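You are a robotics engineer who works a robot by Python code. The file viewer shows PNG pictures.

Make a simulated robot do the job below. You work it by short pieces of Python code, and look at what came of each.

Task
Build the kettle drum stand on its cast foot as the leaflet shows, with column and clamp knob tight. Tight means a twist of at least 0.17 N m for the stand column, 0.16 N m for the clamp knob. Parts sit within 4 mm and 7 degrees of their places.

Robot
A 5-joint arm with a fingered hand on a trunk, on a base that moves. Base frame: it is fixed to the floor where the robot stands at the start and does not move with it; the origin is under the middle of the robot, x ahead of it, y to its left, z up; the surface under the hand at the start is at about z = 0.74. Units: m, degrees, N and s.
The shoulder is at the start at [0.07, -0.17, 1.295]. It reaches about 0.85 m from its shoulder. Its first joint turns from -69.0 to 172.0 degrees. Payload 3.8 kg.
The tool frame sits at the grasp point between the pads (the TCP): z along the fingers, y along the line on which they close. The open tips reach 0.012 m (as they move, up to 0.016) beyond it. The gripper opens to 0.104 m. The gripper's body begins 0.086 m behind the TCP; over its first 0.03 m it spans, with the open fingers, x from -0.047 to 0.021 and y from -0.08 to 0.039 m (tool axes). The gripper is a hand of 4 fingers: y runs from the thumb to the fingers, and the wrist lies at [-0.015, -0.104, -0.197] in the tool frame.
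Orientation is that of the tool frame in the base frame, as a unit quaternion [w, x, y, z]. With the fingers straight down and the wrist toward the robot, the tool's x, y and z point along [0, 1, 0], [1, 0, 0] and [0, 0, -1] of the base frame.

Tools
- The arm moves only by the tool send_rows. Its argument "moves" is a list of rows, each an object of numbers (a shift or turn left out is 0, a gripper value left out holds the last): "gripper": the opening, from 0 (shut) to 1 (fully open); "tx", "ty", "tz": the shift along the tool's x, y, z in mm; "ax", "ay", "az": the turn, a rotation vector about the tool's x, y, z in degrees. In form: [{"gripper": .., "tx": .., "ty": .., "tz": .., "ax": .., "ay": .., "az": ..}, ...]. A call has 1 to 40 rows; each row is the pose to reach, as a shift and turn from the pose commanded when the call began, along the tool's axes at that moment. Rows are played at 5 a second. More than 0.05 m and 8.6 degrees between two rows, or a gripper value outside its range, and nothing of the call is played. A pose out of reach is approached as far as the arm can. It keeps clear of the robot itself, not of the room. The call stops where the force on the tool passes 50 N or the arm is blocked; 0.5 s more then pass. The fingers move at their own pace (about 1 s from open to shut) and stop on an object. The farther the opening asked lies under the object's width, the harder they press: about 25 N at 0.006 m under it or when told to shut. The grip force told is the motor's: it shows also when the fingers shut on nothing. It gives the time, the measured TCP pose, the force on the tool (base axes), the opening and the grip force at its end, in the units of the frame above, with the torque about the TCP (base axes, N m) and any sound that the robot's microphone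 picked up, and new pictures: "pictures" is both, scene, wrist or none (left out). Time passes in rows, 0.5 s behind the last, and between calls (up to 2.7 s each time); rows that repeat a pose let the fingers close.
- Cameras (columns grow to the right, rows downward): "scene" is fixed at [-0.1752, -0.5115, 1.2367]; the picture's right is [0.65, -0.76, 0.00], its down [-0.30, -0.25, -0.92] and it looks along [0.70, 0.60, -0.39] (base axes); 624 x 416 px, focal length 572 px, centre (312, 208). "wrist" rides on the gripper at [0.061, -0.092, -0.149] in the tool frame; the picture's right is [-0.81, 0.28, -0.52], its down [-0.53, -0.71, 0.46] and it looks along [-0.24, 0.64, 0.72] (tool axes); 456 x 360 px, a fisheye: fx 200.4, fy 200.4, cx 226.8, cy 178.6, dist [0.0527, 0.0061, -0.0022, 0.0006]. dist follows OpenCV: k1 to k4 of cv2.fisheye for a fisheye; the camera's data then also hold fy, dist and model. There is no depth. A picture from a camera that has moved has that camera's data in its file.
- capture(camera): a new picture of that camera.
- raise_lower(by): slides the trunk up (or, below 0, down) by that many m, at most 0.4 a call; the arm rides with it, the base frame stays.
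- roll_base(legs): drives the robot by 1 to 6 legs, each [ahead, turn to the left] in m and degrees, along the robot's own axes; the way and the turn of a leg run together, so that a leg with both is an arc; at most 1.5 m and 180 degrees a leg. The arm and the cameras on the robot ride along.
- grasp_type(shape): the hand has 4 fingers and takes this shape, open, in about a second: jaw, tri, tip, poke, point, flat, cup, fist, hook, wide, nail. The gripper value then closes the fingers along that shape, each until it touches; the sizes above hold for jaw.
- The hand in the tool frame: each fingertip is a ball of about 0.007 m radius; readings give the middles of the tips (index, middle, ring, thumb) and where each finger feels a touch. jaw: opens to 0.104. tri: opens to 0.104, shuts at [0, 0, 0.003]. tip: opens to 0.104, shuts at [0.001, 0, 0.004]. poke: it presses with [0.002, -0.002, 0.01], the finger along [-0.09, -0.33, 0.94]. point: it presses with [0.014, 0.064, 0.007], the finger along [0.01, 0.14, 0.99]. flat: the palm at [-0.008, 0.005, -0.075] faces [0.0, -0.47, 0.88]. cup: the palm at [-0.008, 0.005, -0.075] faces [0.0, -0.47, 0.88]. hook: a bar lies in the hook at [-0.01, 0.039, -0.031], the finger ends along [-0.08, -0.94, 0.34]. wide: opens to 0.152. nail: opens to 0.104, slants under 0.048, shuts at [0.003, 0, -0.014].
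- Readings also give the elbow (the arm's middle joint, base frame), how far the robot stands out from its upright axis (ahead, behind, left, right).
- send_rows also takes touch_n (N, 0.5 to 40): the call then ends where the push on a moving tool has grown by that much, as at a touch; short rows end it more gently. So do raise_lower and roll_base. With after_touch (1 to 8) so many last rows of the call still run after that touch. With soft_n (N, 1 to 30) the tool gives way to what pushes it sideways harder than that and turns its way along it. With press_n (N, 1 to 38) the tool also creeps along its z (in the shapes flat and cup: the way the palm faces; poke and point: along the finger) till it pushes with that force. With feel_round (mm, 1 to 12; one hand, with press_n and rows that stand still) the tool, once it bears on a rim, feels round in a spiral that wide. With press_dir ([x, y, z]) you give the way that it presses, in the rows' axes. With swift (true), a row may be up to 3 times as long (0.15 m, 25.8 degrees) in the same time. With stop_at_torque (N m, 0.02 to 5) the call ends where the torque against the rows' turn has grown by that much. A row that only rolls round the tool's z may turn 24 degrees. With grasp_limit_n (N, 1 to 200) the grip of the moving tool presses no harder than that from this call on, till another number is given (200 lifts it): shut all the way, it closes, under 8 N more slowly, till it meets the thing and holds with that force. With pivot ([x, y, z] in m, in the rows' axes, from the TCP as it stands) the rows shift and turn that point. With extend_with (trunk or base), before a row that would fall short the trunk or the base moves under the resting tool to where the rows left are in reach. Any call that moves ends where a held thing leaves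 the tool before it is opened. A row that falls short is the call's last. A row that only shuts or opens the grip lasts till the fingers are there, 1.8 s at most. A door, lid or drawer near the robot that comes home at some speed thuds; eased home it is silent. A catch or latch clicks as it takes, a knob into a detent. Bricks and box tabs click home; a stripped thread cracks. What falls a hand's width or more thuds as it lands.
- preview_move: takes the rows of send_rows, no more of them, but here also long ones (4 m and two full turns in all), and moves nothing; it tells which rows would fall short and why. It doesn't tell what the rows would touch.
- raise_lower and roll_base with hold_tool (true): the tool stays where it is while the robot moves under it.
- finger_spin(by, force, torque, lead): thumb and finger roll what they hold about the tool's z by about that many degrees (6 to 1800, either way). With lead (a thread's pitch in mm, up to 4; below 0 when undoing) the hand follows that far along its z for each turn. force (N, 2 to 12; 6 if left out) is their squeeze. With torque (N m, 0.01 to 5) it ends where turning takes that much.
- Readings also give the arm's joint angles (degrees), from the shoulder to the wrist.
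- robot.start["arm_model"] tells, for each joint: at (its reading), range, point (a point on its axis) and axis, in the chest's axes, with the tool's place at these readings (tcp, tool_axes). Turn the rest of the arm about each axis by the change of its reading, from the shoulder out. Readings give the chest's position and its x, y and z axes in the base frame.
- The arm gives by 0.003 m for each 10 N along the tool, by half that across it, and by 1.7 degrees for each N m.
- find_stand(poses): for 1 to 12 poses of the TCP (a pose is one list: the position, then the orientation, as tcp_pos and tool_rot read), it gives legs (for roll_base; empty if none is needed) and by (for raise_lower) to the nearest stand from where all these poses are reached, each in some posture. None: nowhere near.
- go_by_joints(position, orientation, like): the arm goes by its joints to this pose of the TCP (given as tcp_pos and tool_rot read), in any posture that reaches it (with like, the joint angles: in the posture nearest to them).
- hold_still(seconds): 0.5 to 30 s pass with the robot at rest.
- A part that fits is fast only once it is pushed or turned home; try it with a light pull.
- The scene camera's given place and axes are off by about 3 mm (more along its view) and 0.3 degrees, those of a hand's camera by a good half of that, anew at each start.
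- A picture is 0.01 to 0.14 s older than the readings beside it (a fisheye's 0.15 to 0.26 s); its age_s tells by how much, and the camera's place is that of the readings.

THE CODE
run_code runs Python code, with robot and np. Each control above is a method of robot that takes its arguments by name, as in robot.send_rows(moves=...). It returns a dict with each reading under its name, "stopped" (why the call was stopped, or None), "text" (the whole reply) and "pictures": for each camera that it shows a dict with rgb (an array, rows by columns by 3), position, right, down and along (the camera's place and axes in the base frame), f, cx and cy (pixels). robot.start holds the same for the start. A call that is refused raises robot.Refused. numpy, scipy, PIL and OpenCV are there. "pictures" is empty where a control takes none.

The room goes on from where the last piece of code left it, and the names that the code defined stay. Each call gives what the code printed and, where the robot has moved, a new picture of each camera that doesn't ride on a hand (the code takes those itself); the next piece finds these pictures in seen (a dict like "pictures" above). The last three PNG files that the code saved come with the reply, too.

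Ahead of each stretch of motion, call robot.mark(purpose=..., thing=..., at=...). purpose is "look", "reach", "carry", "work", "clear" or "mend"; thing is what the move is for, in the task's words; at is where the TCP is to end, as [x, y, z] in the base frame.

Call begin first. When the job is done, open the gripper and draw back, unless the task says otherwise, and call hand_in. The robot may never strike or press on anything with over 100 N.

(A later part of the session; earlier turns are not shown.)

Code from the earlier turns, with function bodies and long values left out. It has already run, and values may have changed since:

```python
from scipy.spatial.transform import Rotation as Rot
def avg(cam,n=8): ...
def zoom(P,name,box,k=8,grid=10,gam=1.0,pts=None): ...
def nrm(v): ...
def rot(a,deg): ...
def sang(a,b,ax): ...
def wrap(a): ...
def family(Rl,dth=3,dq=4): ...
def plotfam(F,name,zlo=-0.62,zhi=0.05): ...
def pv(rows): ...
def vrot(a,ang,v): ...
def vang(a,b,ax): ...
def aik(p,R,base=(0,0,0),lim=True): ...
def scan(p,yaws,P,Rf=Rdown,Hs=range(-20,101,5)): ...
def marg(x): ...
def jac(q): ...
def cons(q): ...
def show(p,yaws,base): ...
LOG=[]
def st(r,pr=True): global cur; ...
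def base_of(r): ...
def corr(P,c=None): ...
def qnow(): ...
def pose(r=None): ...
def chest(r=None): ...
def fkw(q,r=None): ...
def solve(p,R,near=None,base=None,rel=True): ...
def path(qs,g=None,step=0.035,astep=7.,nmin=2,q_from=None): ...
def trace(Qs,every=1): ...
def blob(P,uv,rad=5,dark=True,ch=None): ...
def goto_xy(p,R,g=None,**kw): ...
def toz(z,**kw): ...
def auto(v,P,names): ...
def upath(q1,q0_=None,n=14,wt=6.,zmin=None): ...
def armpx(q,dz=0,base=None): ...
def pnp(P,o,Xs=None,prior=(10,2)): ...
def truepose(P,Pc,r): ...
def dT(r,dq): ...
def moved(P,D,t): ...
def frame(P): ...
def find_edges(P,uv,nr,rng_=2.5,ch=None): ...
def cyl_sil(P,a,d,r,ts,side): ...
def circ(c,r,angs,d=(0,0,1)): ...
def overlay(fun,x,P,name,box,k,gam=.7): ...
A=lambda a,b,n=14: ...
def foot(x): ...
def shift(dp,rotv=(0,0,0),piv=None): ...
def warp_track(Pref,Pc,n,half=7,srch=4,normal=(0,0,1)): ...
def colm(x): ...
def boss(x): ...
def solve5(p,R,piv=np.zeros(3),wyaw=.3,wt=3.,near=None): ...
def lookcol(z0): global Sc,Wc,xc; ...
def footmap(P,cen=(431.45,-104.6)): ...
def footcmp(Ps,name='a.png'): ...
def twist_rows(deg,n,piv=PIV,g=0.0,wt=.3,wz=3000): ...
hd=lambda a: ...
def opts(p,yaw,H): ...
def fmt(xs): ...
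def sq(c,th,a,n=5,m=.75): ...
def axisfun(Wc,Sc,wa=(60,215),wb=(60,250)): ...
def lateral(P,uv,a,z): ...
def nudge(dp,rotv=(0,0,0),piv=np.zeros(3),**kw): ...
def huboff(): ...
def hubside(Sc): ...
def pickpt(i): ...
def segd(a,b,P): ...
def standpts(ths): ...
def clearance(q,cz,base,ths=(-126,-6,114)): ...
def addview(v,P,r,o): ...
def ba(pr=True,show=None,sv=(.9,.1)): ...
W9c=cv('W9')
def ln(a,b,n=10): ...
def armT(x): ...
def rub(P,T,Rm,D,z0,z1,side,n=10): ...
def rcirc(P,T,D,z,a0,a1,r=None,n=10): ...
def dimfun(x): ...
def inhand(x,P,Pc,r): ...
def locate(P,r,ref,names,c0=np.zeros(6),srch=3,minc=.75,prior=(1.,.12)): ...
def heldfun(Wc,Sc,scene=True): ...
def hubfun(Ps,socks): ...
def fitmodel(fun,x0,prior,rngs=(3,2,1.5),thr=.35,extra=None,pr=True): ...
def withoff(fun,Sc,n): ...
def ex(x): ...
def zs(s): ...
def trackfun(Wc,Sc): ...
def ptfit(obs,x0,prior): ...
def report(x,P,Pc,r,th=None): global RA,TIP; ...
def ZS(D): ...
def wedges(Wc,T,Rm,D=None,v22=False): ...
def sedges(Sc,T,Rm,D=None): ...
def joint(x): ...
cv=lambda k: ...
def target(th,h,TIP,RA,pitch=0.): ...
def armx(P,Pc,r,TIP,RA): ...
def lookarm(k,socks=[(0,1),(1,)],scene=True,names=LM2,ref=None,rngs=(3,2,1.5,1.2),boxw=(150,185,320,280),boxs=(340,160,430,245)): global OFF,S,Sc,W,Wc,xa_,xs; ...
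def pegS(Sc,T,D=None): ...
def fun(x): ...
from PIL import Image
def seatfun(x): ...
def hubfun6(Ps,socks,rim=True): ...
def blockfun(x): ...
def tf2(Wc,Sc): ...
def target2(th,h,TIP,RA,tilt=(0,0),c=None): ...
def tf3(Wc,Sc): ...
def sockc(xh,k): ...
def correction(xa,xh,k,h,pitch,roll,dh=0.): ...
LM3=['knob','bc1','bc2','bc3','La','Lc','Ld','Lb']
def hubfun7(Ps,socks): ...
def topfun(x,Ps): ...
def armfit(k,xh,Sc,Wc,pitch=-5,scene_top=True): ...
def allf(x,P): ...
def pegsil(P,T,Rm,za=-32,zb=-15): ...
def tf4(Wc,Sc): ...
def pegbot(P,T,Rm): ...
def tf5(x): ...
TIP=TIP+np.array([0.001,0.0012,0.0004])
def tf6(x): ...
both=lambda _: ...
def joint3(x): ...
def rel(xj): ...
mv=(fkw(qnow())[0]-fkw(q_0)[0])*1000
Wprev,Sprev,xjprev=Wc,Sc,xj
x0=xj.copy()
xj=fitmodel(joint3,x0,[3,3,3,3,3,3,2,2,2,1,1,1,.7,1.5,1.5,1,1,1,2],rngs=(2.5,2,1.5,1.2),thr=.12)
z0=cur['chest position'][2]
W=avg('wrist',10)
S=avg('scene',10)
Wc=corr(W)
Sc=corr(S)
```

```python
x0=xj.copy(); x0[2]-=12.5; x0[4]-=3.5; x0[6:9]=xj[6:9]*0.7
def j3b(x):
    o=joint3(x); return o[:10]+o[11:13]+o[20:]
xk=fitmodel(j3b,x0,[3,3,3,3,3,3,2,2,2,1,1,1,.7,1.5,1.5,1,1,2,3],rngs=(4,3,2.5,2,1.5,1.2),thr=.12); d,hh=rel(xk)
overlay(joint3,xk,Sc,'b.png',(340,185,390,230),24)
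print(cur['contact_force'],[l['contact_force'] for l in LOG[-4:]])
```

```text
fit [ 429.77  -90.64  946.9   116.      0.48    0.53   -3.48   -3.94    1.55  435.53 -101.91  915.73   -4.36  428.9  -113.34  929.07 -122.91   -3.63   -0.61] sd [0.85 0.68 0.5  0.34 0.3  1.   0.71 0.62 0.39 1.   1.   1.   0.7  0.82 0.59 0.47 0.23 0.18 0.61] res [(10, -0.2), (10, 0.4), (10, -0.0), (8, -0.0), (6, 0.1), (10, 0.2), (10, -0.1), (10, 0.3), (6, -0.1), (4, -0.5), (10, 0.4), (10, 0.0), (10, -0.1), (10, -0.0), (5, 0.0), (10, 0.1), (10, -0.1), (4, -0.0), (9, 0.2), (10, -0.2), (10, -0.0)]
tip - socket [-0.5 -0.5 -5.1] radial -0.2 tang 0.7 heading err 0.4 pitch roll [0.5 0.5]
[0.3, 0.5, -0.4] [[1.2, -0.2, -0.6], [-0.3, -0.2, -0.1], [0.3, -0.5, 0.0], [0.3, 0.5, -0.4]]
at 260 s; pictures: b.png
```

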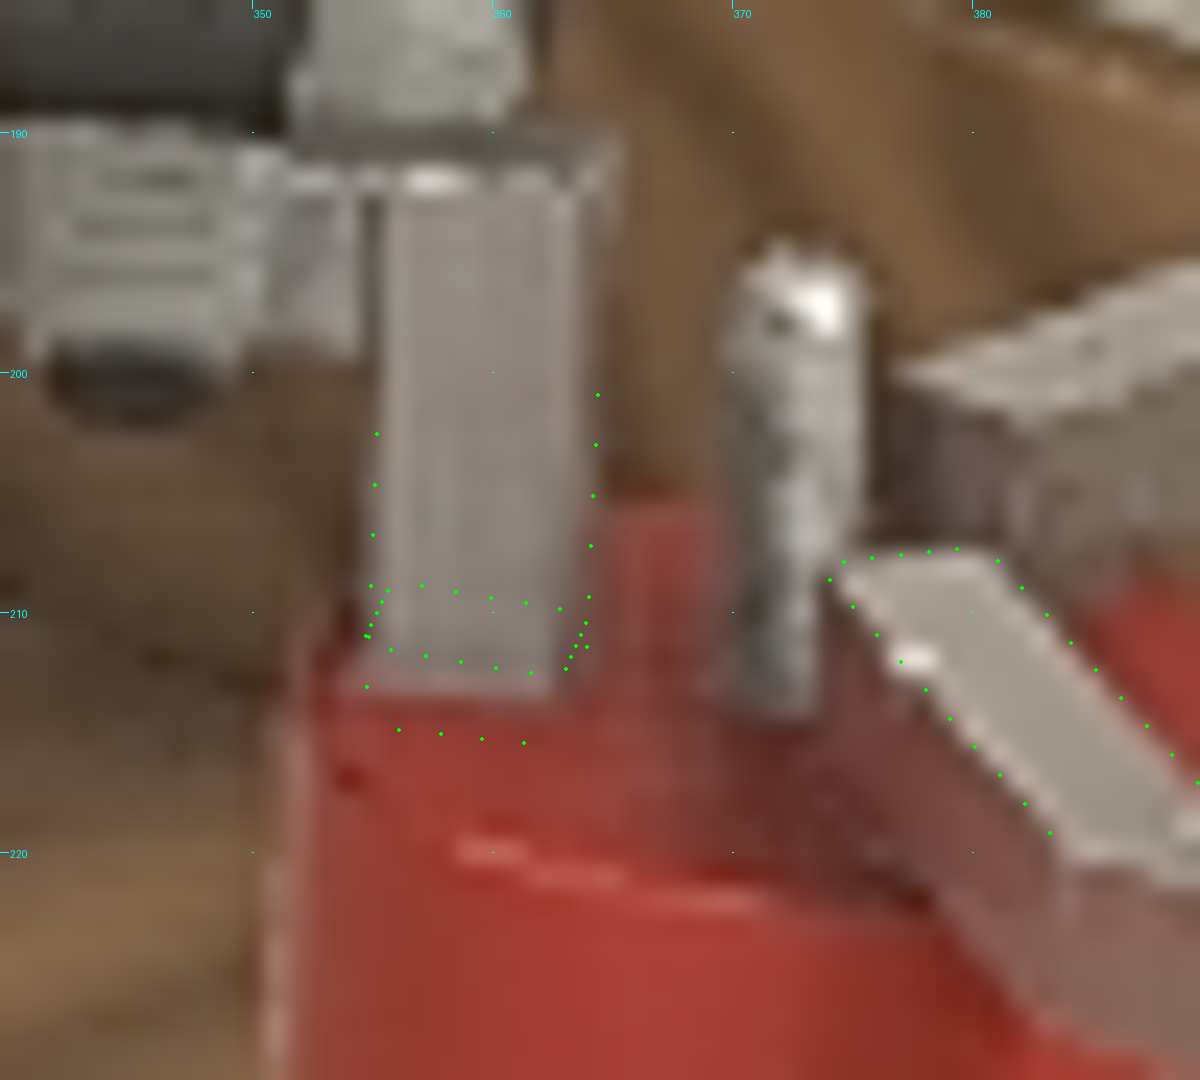

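```python
z0=cur['chest position'][2]
r=st(robot.raise_lower(by=-0.020,touch_n=4)); print(z0-cur['chest position'][2])
```

```text
t 261.2 stop the force on the tool changed by as much as was asked; the commanded pose is now the measured one | tcp [0.4159, -0.0709, 0.9441] yaw 24.7 zaxis [-0.057  0.129 -0.99 ] | F [-0.8, 0.2, 0.2] T [0.0, 0.03, 0.03] | w 0.0034 10.5 | q [-52.7, 92.6, 0.0, 123.1, 0.0, -37.7, 111.7] chest [-0.1011, -0.0438, 1.3572]
    {'touch': [[0.0073, 0.0041, 0.0035], [-0.0096, 0.0048, 0.0042], None, [-0.0007, -0.0047, 0.0027]]}
0.0031000000000001027
at 261 s; pictures: scene
```

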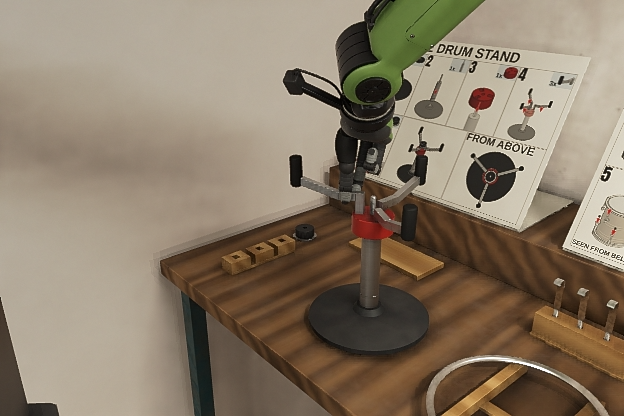

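```python
W=avg('wrist',10); S=avg('scene',10); Wc=corr(W); Sc=corr(S)
zoom(Wc,'a.png',(130,120,290,300),6,gam=.7);zoom(Sc,'b.png',(280,140,430,250),8,gam=.8)
```

```text
at 261 s; pictures: a.png, b.png
```

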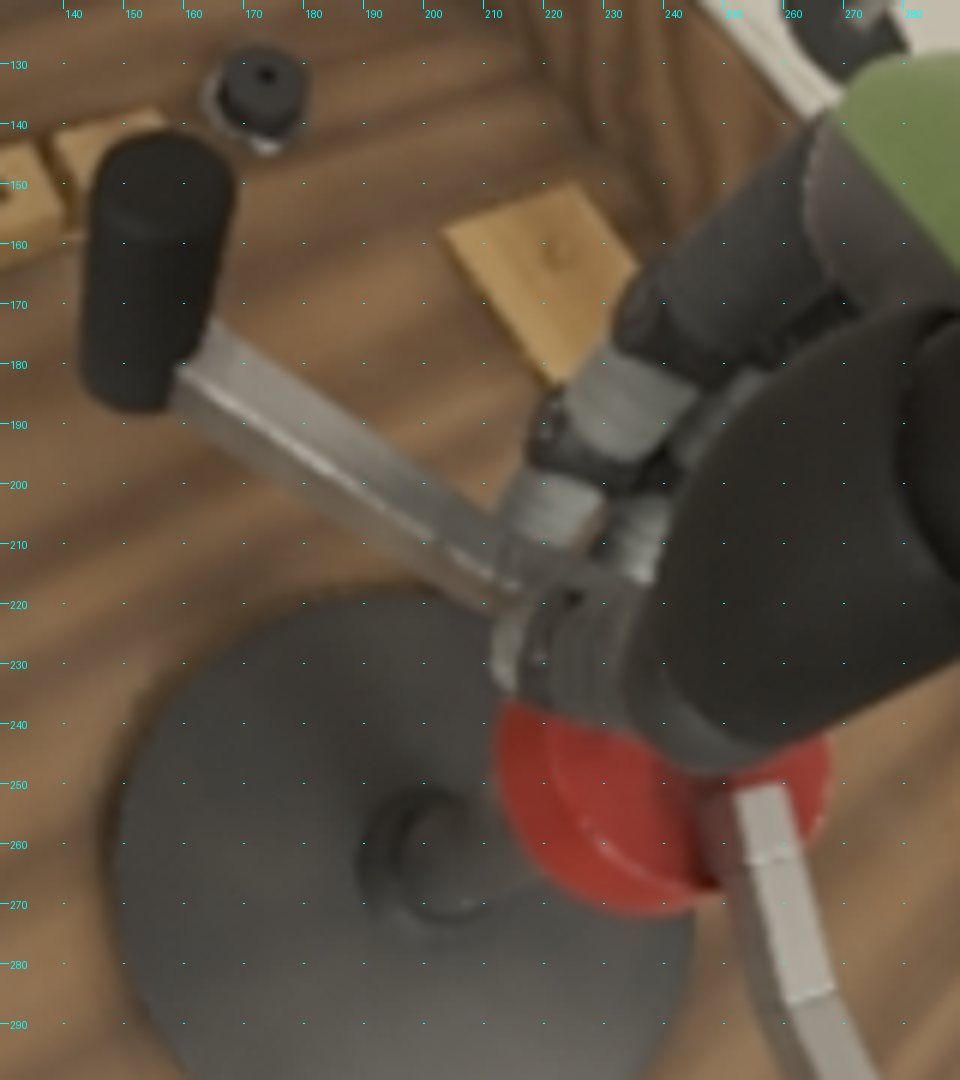

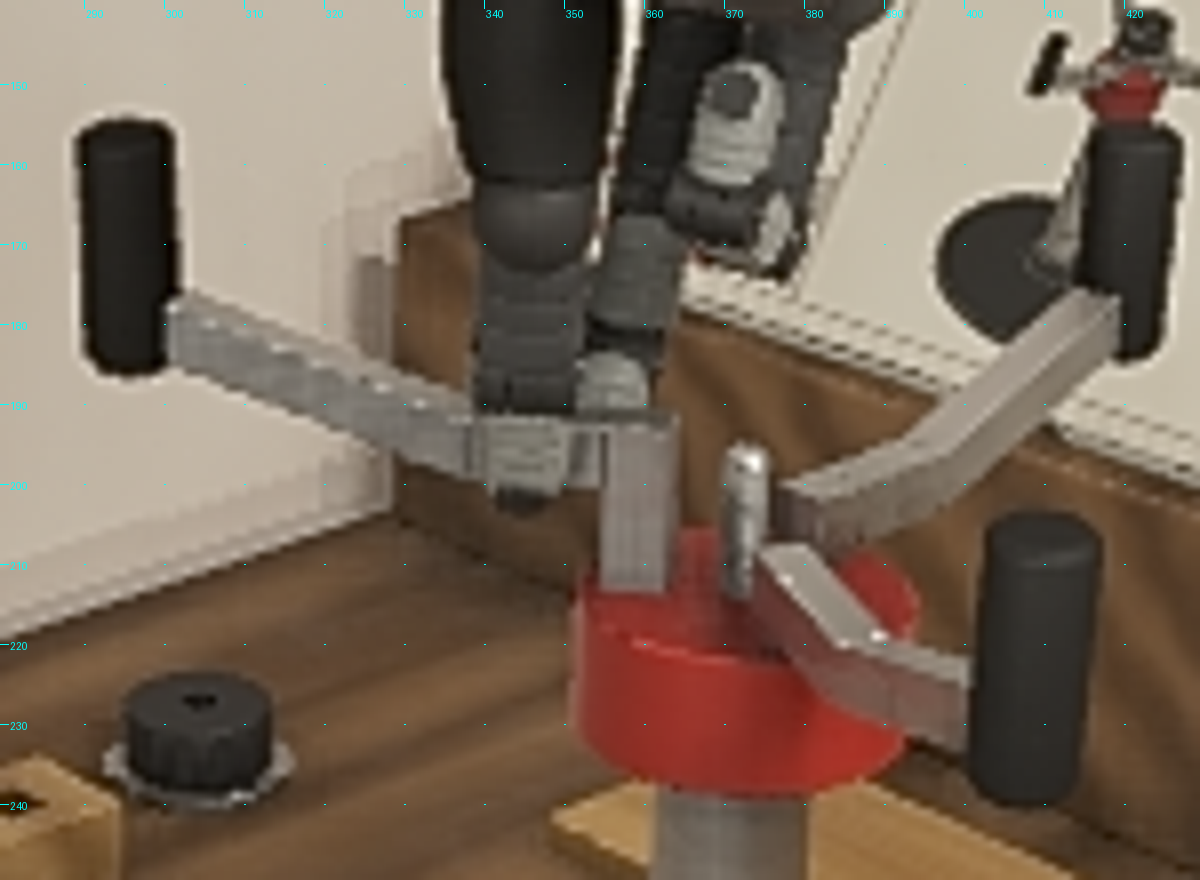

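```python
S=avg('scene',20); Sc=corr(S); W=avg('wrist',16); Wc=corr(W)
def crop(P,box,k):
    return Image.fromarray(np.uint8(np.clip(255*(P['rgb']/255)**.8,0,255))).crop(box).resize(((box[2]-box[0])*k,(box[3]-box[1])*k),Image.NEAREST)
box=(346,180,376,225); im=Image.new('RGB',(2*30*22,45*22)); im.paste(crop(Sprev,box,22),(0,0)); im.paste(crop(S,box,22),(660,0)); im.save('a.png')
x0=xk.copy(); x0[2]-=1; x0[4]-=2.5
xk2=fitmodel(j3b,x0,[3,3,3,3,3,3,2,2,2,1,1,1,.7,1.5,1.5,1,1,2,3],rngs=(4,3,2.5,2,1.5,1.2),thr=.12); d,hh=rel(xk2)
overlay(joint3,xk2,Sc,'b.png',(340,185,400,245),18)
```

```text
fit [ 432.24  -87.5   943.93  117.62   -0.64   -0.41   -5.11   -5.31    1.35  435.53 -101.91  915.73   -4.36  429.71 -112.52  928.56 -123.16   -3.36   -0.04] sd [0.87 0.71 0.5  0.35 0.3  0.97 0.73 0.64 0.39 1.   1.   1.   0.7  0.85 0.61 0.48 0.22 0.18 0.58] res [(10, -0.1), (10, 0.3), (10, -0.1), (8, 0.1), (6, 0.3), (10, -0.0), (10, 0.1), (10, 0.2), (6, -0.1), (6, -1.0), (10, 0.4), (10, -0.1), (10, -0.1), (10, 0.1), (5, 0.0), (10, 0.2), (10, -0.1), (4, 0.0), (10, 0.1), (10, -0.1), (10, -0.1)]
tip - socket [ 2.6  2.2 -8.2] radial 0.9 tang -3.3 heading err 2.0 pitch roll [-0.6 -0.4]
at 261 s; pictures: a.png, b.png
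```

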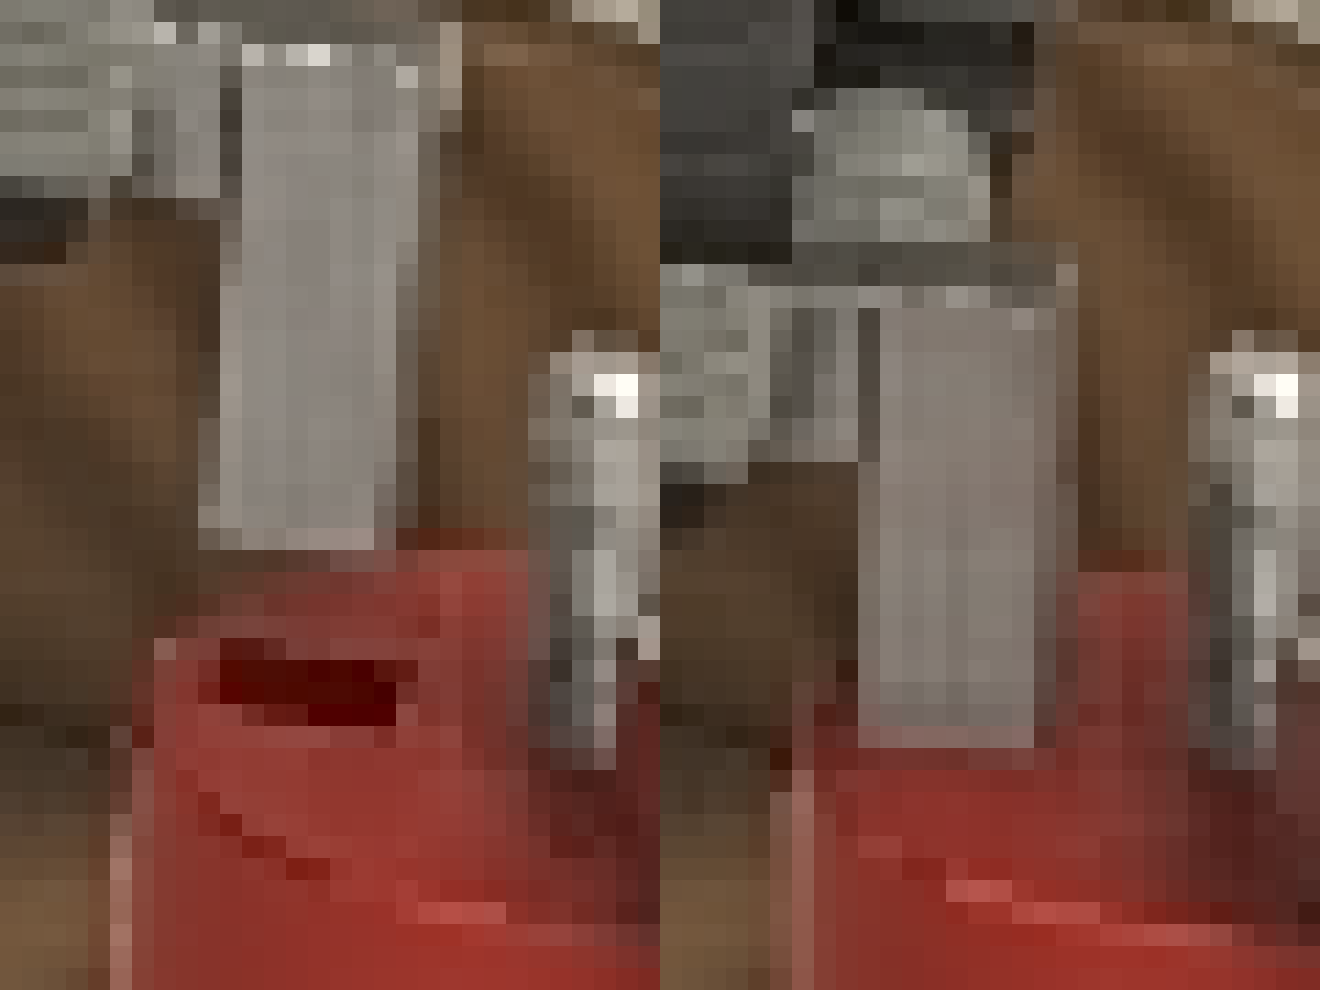

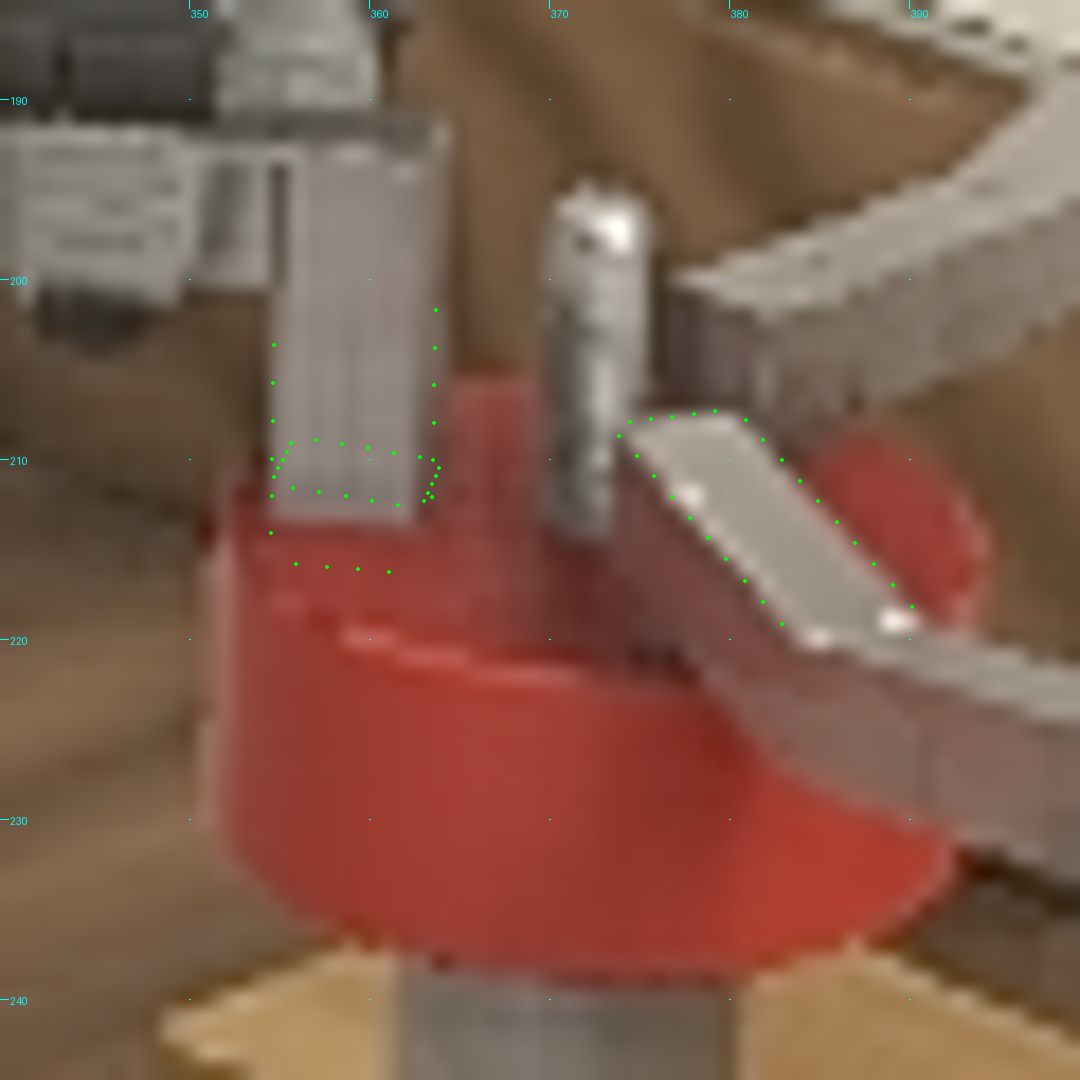

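```python
p,R=pose(); q_0=qnow()
for ang,out in [(2,0),(2,0.5),(3,0),(1.5,0.7),(0,1.2)]:
    D=Rot.from_rotvec(hd(116-90)*np.radians(ang)).as_matrix()
    q,dz=solve(p+hd(116)*out/1000,D@R); tipmv=(D@R@TIP-R@TIP)*1000
    print(ang,out,(q-q_0).round(2),'dz',round(dz*1000,1),'tip radial %.1f z %.1f'%(tipmv@hd(116)+out,tipmv[2]))
```

```text
2 0 [ 0.83 -2.61 -1.43  2.98 -1.38] dz 4.0 tip radial 1.2 z -0.7
2 0.5 [ 0.83 -2.51 -1.32  2.88 -1.27] dz 3.6 tip radial 1.7 z -0.7
3 0 [ 1.13 -3.64 -2.15  4.45 -1.82] dz 5.8 tip radial 1.9 z -1.0
1.5 0.7 [ 0.66 -1.92 -0.93  2.1  -0.99] dz 2.4 tip radial 1.6 z -0.5
0 1.2 [ 0.14 -0.09  0.22 -0.19 -0.03] dz -0.9 tip radial 1.2 z 0.0
at 261 s; pictures: none, as the robot has not moved
```

```python
D=Rot.from_rotvec(hd(26)*np.radians(1.5)).as_matrix()
q,dz=solve(p+hd(116)*0.0007,D@R); rows,Qs=path(q,nmin=2); r=st(robot.send_rows(moves=rows,touch_n=6)); print(((fkw(qnow())[0]-fkw(q_0)[0])*1000).round(1))
z0=cur['chest position'][2]
if r['stopped'] is None:
    r=st(robot.raise_lower(by=-0.015,touch_n=5)); print(z0-cur['chest position'][2])
```

```text
t 262.2 stop None | tcp [0.4156, -0.0701, 0.9417] yaw 24.5 zaxis [-0.069  0.154 -0.986] | F [-1.5, -0.1, -1.0] T [-0.02, 0.02, -0.04] | w 0.0034 11.0 | q [-52.1, 91.0, 0.0, 122.1, 0.0, -35.6, 111.2] chest [-0.1011, -0.0436, 1.3572]
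    {'touch': [[0.0085, 0.0042, 0.0042], [-0.0097, 0.0052, 0.0037], None, [-0.0007, -0.005, 0.0032]], "joints allow a turn about the tool's z of": [0.0, 0.0]}
[ 0.6  0.7 -2.1]
t 264.1 stop the force on the tool changed by as much as was asked; the commanded pose is now the measured one | tcp [0.4158, -0.0682, 0.9293] yaw 24.5 zaxis [-0.069  0.154 -0.986] | F [-1.0, -0.7, 1.3] T [-0.03, 0.0, -0.01] | w 0.0042 10.9 | q [-52.1, 91.2, 0.0, 122.1, 0.0, -35.5, 111.3] chest [-0.1013, -0.0441, 1.3442]
    {'touch': [[0.009, 0.0038, 0.0039], [-0.0105, 0.0051, 0.0048], None, [0.0, -0.0057, 0.0027]]}
0.0129999999999999
at 264 s; pictures: scene
```

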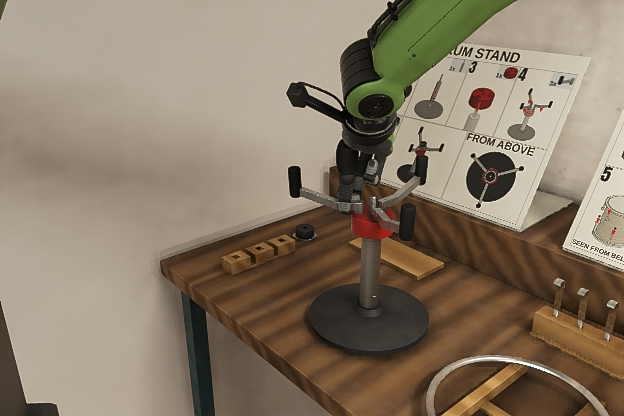

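```python
W=avg('wrist',10); S=avg('scene',10); Wc=corr(W); Sc=corr(S)
zoom(Wc,'a.png',(130,120,290,300),6,gam=.7);zoom(Sc,'b.png',(280,140,430,250),8,gam=.8)
```

```text
at 264 s; pictures: a.png, b.png
```

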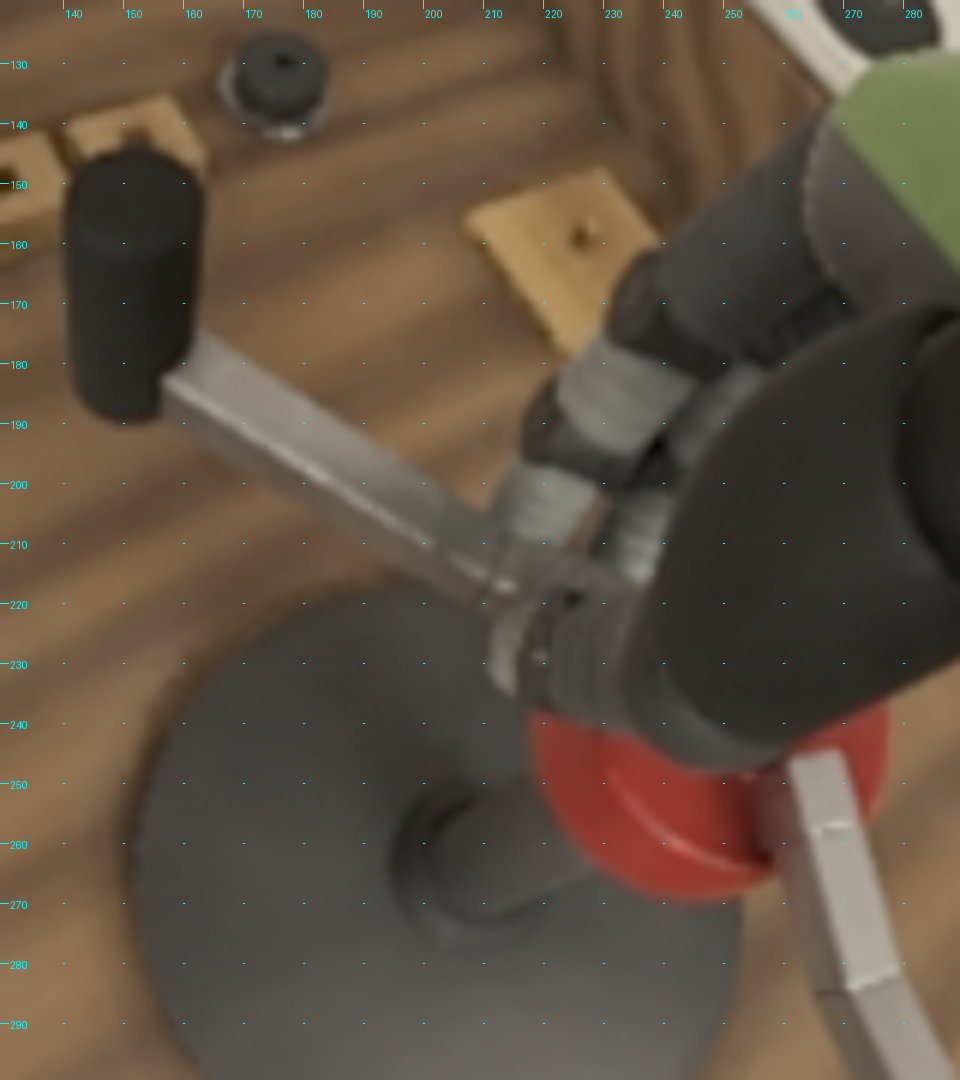

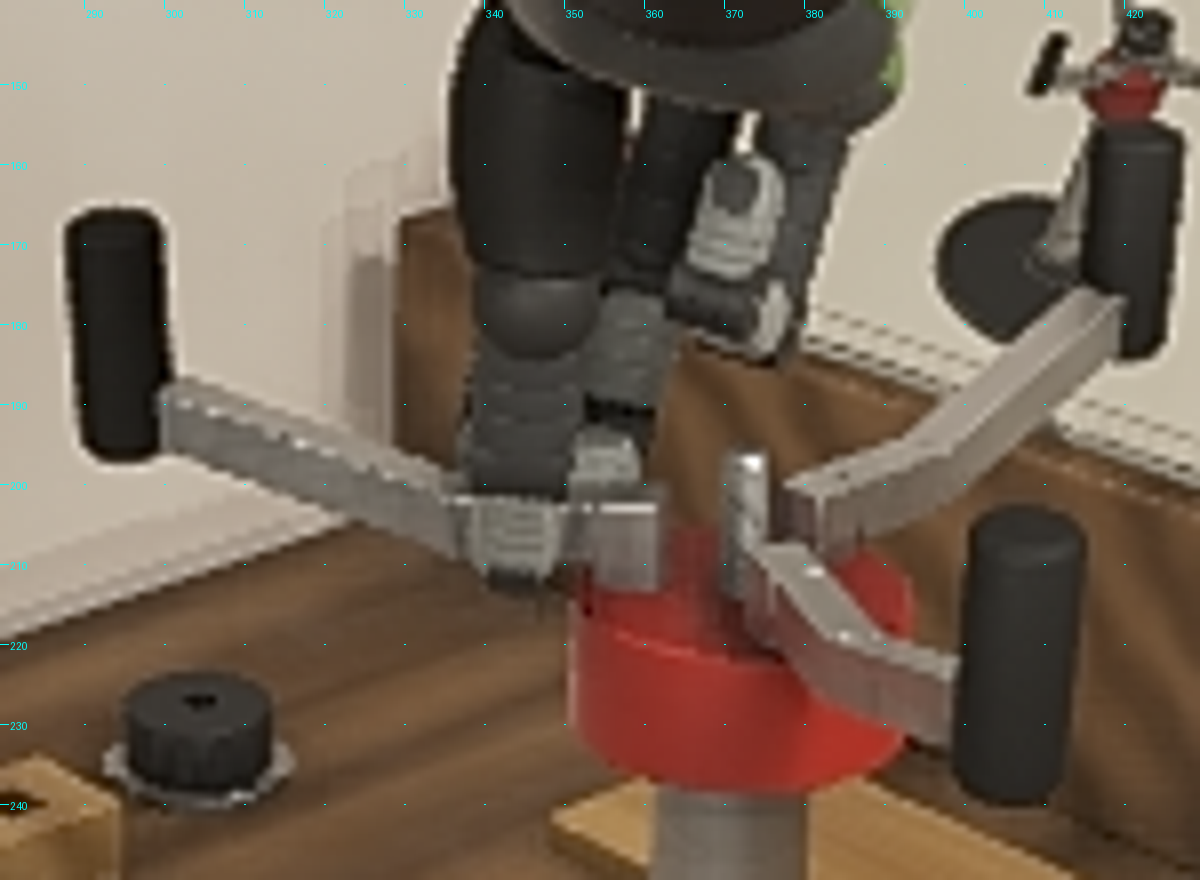

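```python
x0=xk2.copy(); x0[2]-=14; x0[4]-=1.5; x0[:2]+=hd(116)[:2]*1.0; x0[16]-=1; x0[6:9]=[-3,-3,0]
def j3c(x):
    o=j3b(x); T,Rm=armT(x[:6]); return o[:8]+o[10:]+[(Sc,T(ln([1,5,0],[14,5,0],8))),(Sc,T(ln([0,-4.6,-3],[0,-4.6,-11],4)))]
xk3=fitmodel(j3c,x0,[3,3,3,3,3,3,2,2,2,1,1,1,.7,1.5,1.5,1,1.5,2,3],rngs=(4,3,2.5,2,1.5,1.2),thr=.12); print('held arm above arm 1',xk3[2]-xk3[15])
overlay(j3c,xk3,Sc,'b.png',(280,150,430,250),8)
```

```text
fit [ 430.24  -88.02  931.5   116.81   -2.91   -2.08   -4.36   -3.44    1.79  435.53 -101.91  915.73   -4.36  430.23 -111.35  928.23 -124.05   -3.18    0.29] sd [0.88 0.75 0.51 0.33 0.21 0.62 0.72 0.63 0.38 1.   1.   1.   0.7  0.84 0.6  0.47 0.22 0.18 0.58] res [(10, -0.3), (10, 0.5), (10, -0.0), (8, 0.0), (6, -0.0), (10, 0.0), (10, 0.0), (10, 0.1), (10, 0.3), (10, -0.1), (10, -0.1), (10, -0.1), (5, 0.0), (10, 0.1), (10, -0.0), (4, -0.0), (10, 0.0), (10, -0.1), (10, -0.0), (7, 0.0), (1, 0.1)]
held arm above arm 1 3.2656159391358415
at 264 s; pictures: b.png
```

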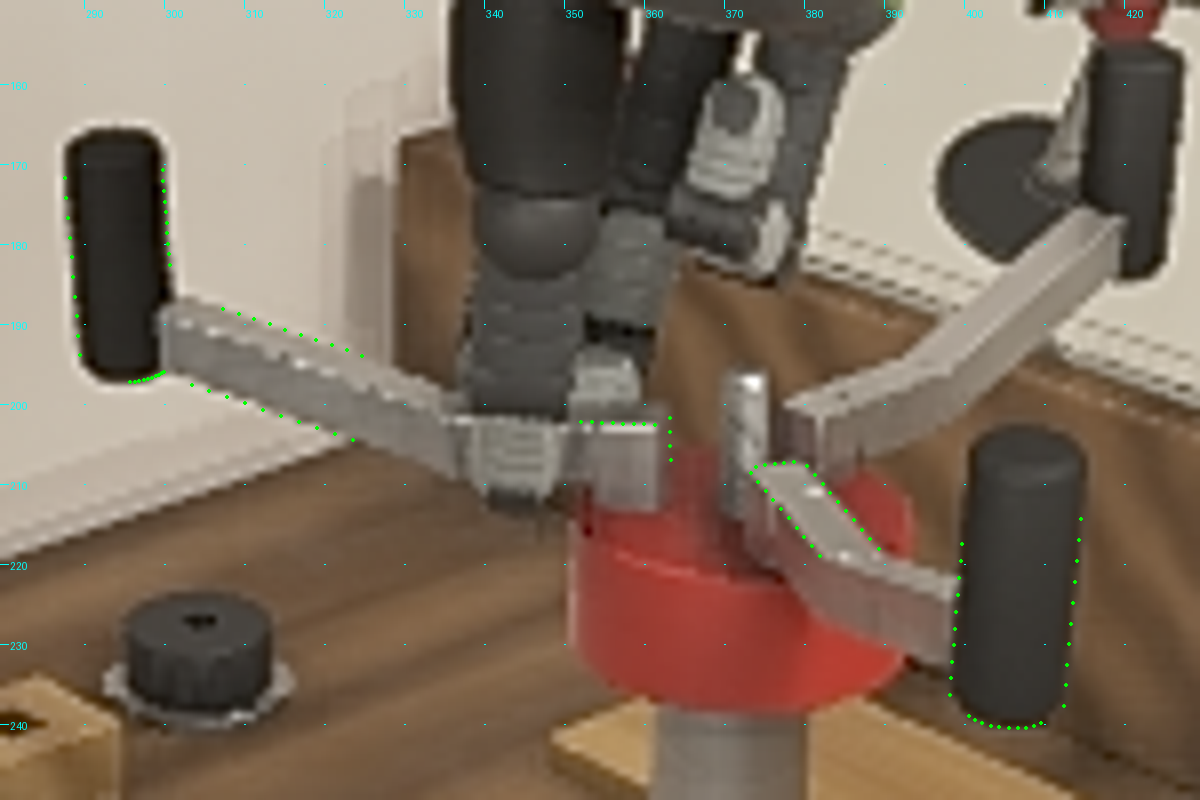

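```python
p,R=pose(); q_0=qnow()
D=Rot.from_rotvec(hd(26)*np.radians(1.6)).as_matrix()
q,dz=solve(p-hd(116)*0.0006,D@R); print(dz); rows,Qs=path(q,nmin=3); r=st(robot.send_rows(moves=rows,touch_n=7)); print(((fkw(qnow())[0]-fkw(q_0)[0])*1000).round(1))
```

```text
0.0033584065695935906
t 265.4 stop stopped in row 3: the force on the tool changed by as much as was asked; the commanded pose now lies on the row's line, as far along as the tool got | tcp [0.4153, -0.0697, 0.9286] yaw 24.7 zaxis [-0.078  0.17  -0.982] | F [0.7, 1.0, 3.8] T [-0.01, -0.04, -0.03] | w 0.0056 11.0 | q [-51.5, 89.5, 0.0, 121.3, 0.0, -33.9, 110.4] chest [-0.1017, -0.0431, 1.3455]
    {'touch': [[0.0089, 0.0043, 0.0033], [-0.011, 0.0058, 0.0069], None, [-0.0001, -0.0068, 0.0026]], "joints allow a turn about the tool's z of": [0.0, 0.0], 'stopped in row 3': "the force on the tool changed by as much as was asked; the commanded pose now lies on the row's line, as far along as the tool got"}
[ 0.3  0.1 -2. ]
at 265 s; pictures: scene
```

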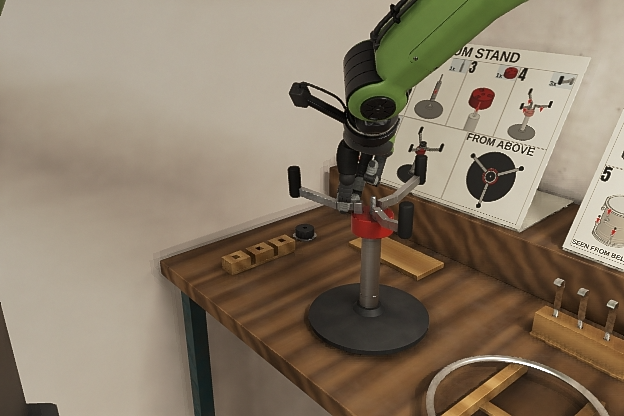

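```python
W=avg('wrist',10); S=avg('scene',14); Wc=corr(W); Sc=corr(S)
x0=xk3.copy(); x0[2]-=2; x0[6:9]=[-3,-3,1]
xk4=fitmodel(j3c,x0,[3,3,3,3,3,3,2,2,2,1,1,1,.7,1.5,1.5,1,1.5,2,3],rngs=(4,3,2.5,2,1.5,1.2),thr=.12); print('held arm above arm 1',xk4[2]-xk4[15])
overlay(j3c,xk4,Sc,'b.png',(280,150,430,250),8); crop(S,(340,190,400,225),20).save('a.png')
```

```text
fit [ 431.62  -85.55  930.12  115.77   -2.98   -1.56   -5.09   -4.86    2.63  435.53 -101.91  915.73   -4.36  430.18 -109.64  929.03 -124.17   -2.47    0.65] sd [0.96 0.83 0.56 0.35 0.23 0.65 0.78 0.69 0.4  1.   1.   1.   0.7  0.91 0.66 0.51 0.23 0.19 0.6 ] res [(10, -0.2), (9, 0.5), (10, 0.2), (8, -0.2), (6, 0.1), (10, 0.0), (10, -0.0), (10, 0.2), (9, 0.4), (10, -0.1), (10, -0.0), (10, 0.0), (5, 0.0), (10, 0.0), (10, -0.1), (5, -0.0), (10, 0.1), (10, -0.1), (10, 0.0), (7, 0.2), (3, 1.1)]
held arm above arm 1 1.0803356814869858
at 265 s; pictures: b.png, a.png
```

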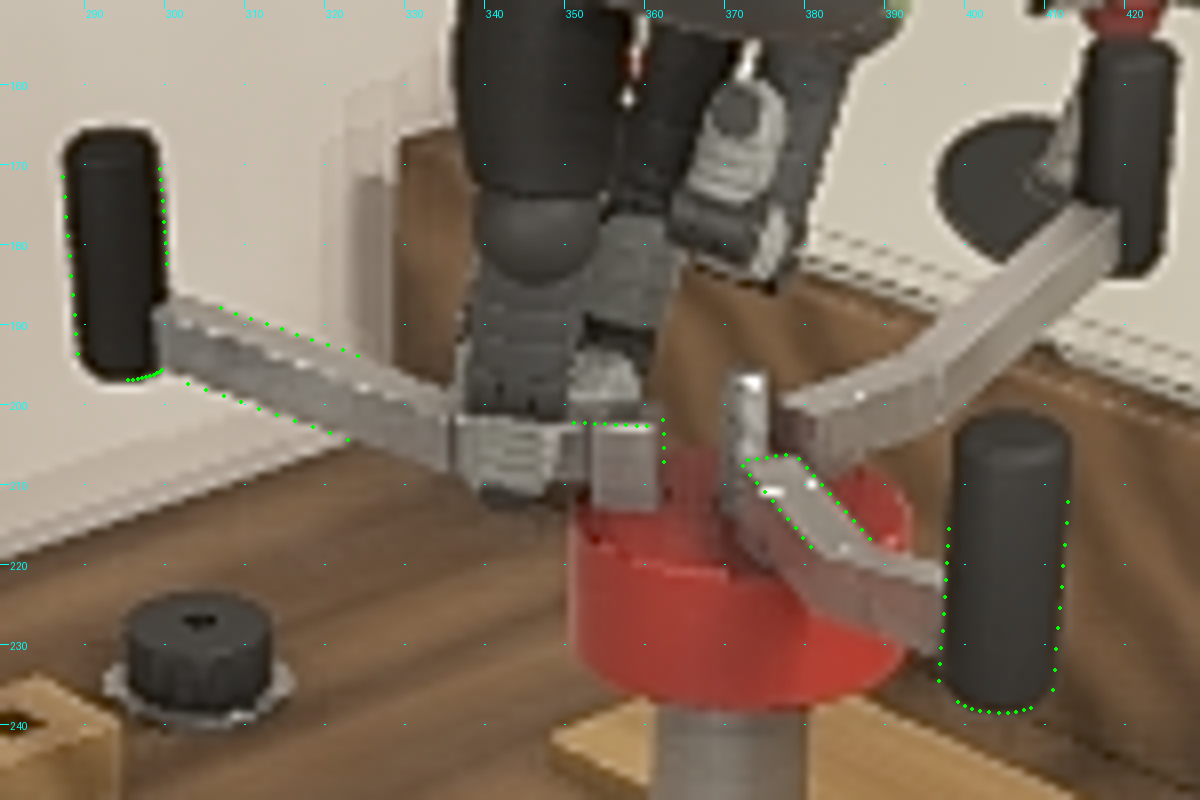

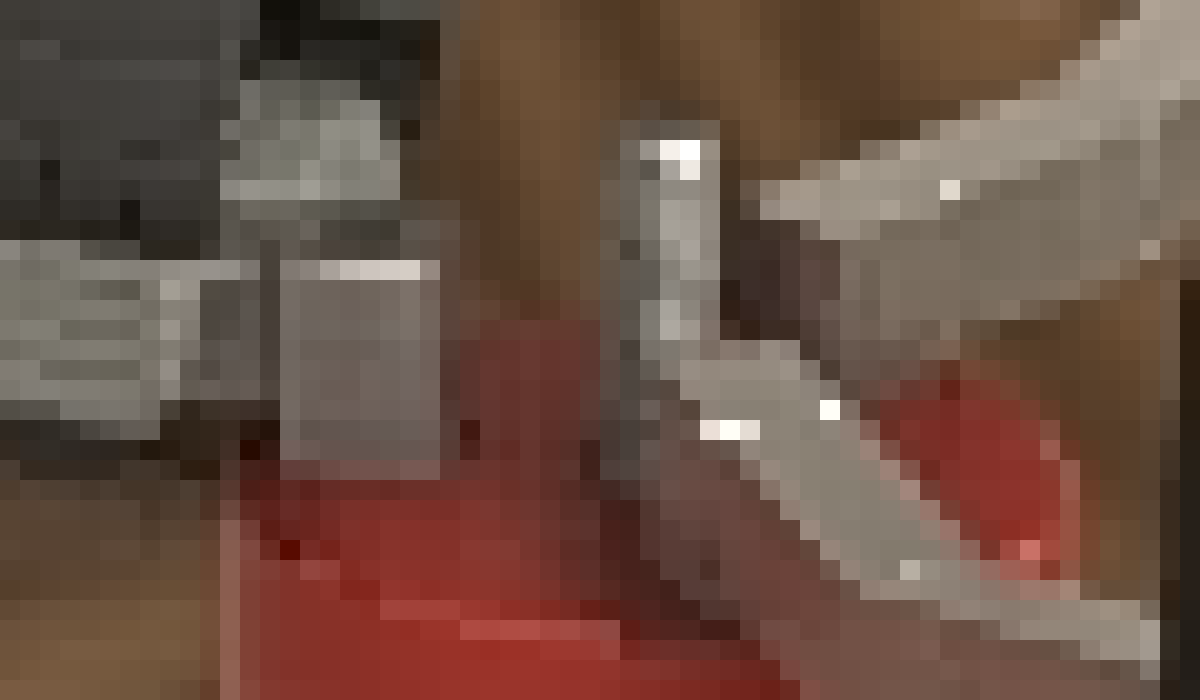

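```python
p,R=pose()
robot.mark(purpose='clear',thing='third arm',at=[float(p[0]),float(p[1]),1.0])
r=st(robot.send_rows(moves=[{'gripper':0.3}]))
r=toz(1.003)
```

```text
t 267.8 stop None | tcp [0.4157, -0.0693, 0.9284] yaw 24.6 zaxis [-0.079  0.171 -0.982] | F [0.3, -0.1, 0.4] T [0.01, -0.02, 0.0] | w 0.031 0.1 | q [-51.5, 89.7, 0.0, 121.4, 0.0, -33.9, 110.6] chest [-0.1018, -0.0429, 1.3451]
    {'mean force': [0.07, -0.01, 0.9], "joints allow a turn about the tool's z of": [0.0, 0.0]}
t 269.3 stop None | tcp [0.4152, -0.069, 1.004] yaw 24.6 zaxis [-0.079  0.171 -0.982] | F [-0.3, 0.1, 0.2] T [0.0, 0.0, -0.01] | w 0.031 0.0 | q [-51.5, 89.5, 0.0, 121.3, 0.0, -33.7, 110.4] chest [-0.1013, -0.0436, 1.4199]
at 269 s; pictures: scene
```

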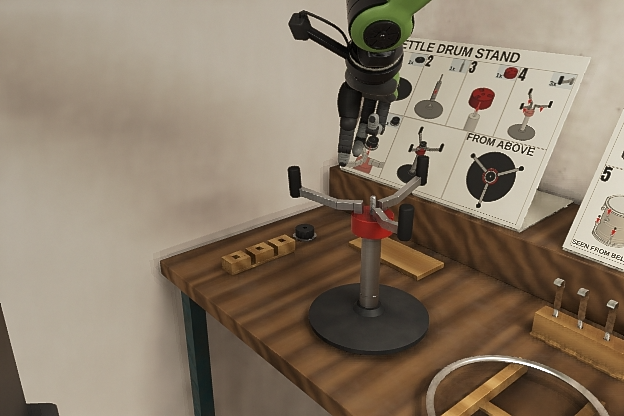

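```python
W=avg('wrist',14); S=avg('scene',16)
Wc,c,o=locate(W,cur,W9c,LM3); Sc=corr(S)
zoom(Wc,'a.png',(110,140,300,340),5,gam=.7);zoom(Sc,'b.png',(280,150,430,250),8,gam=.8); crop(S,(340,190,400,225),20).save('c.png')
```

```text
landmarks ['knob', 'bc3'] res 0.07 0.2 true-read [-0.2 -0.7 -0.3] [-0.06  0.03 -0.03]
at 269 s; pictures: a.png, b.png, c.png
```

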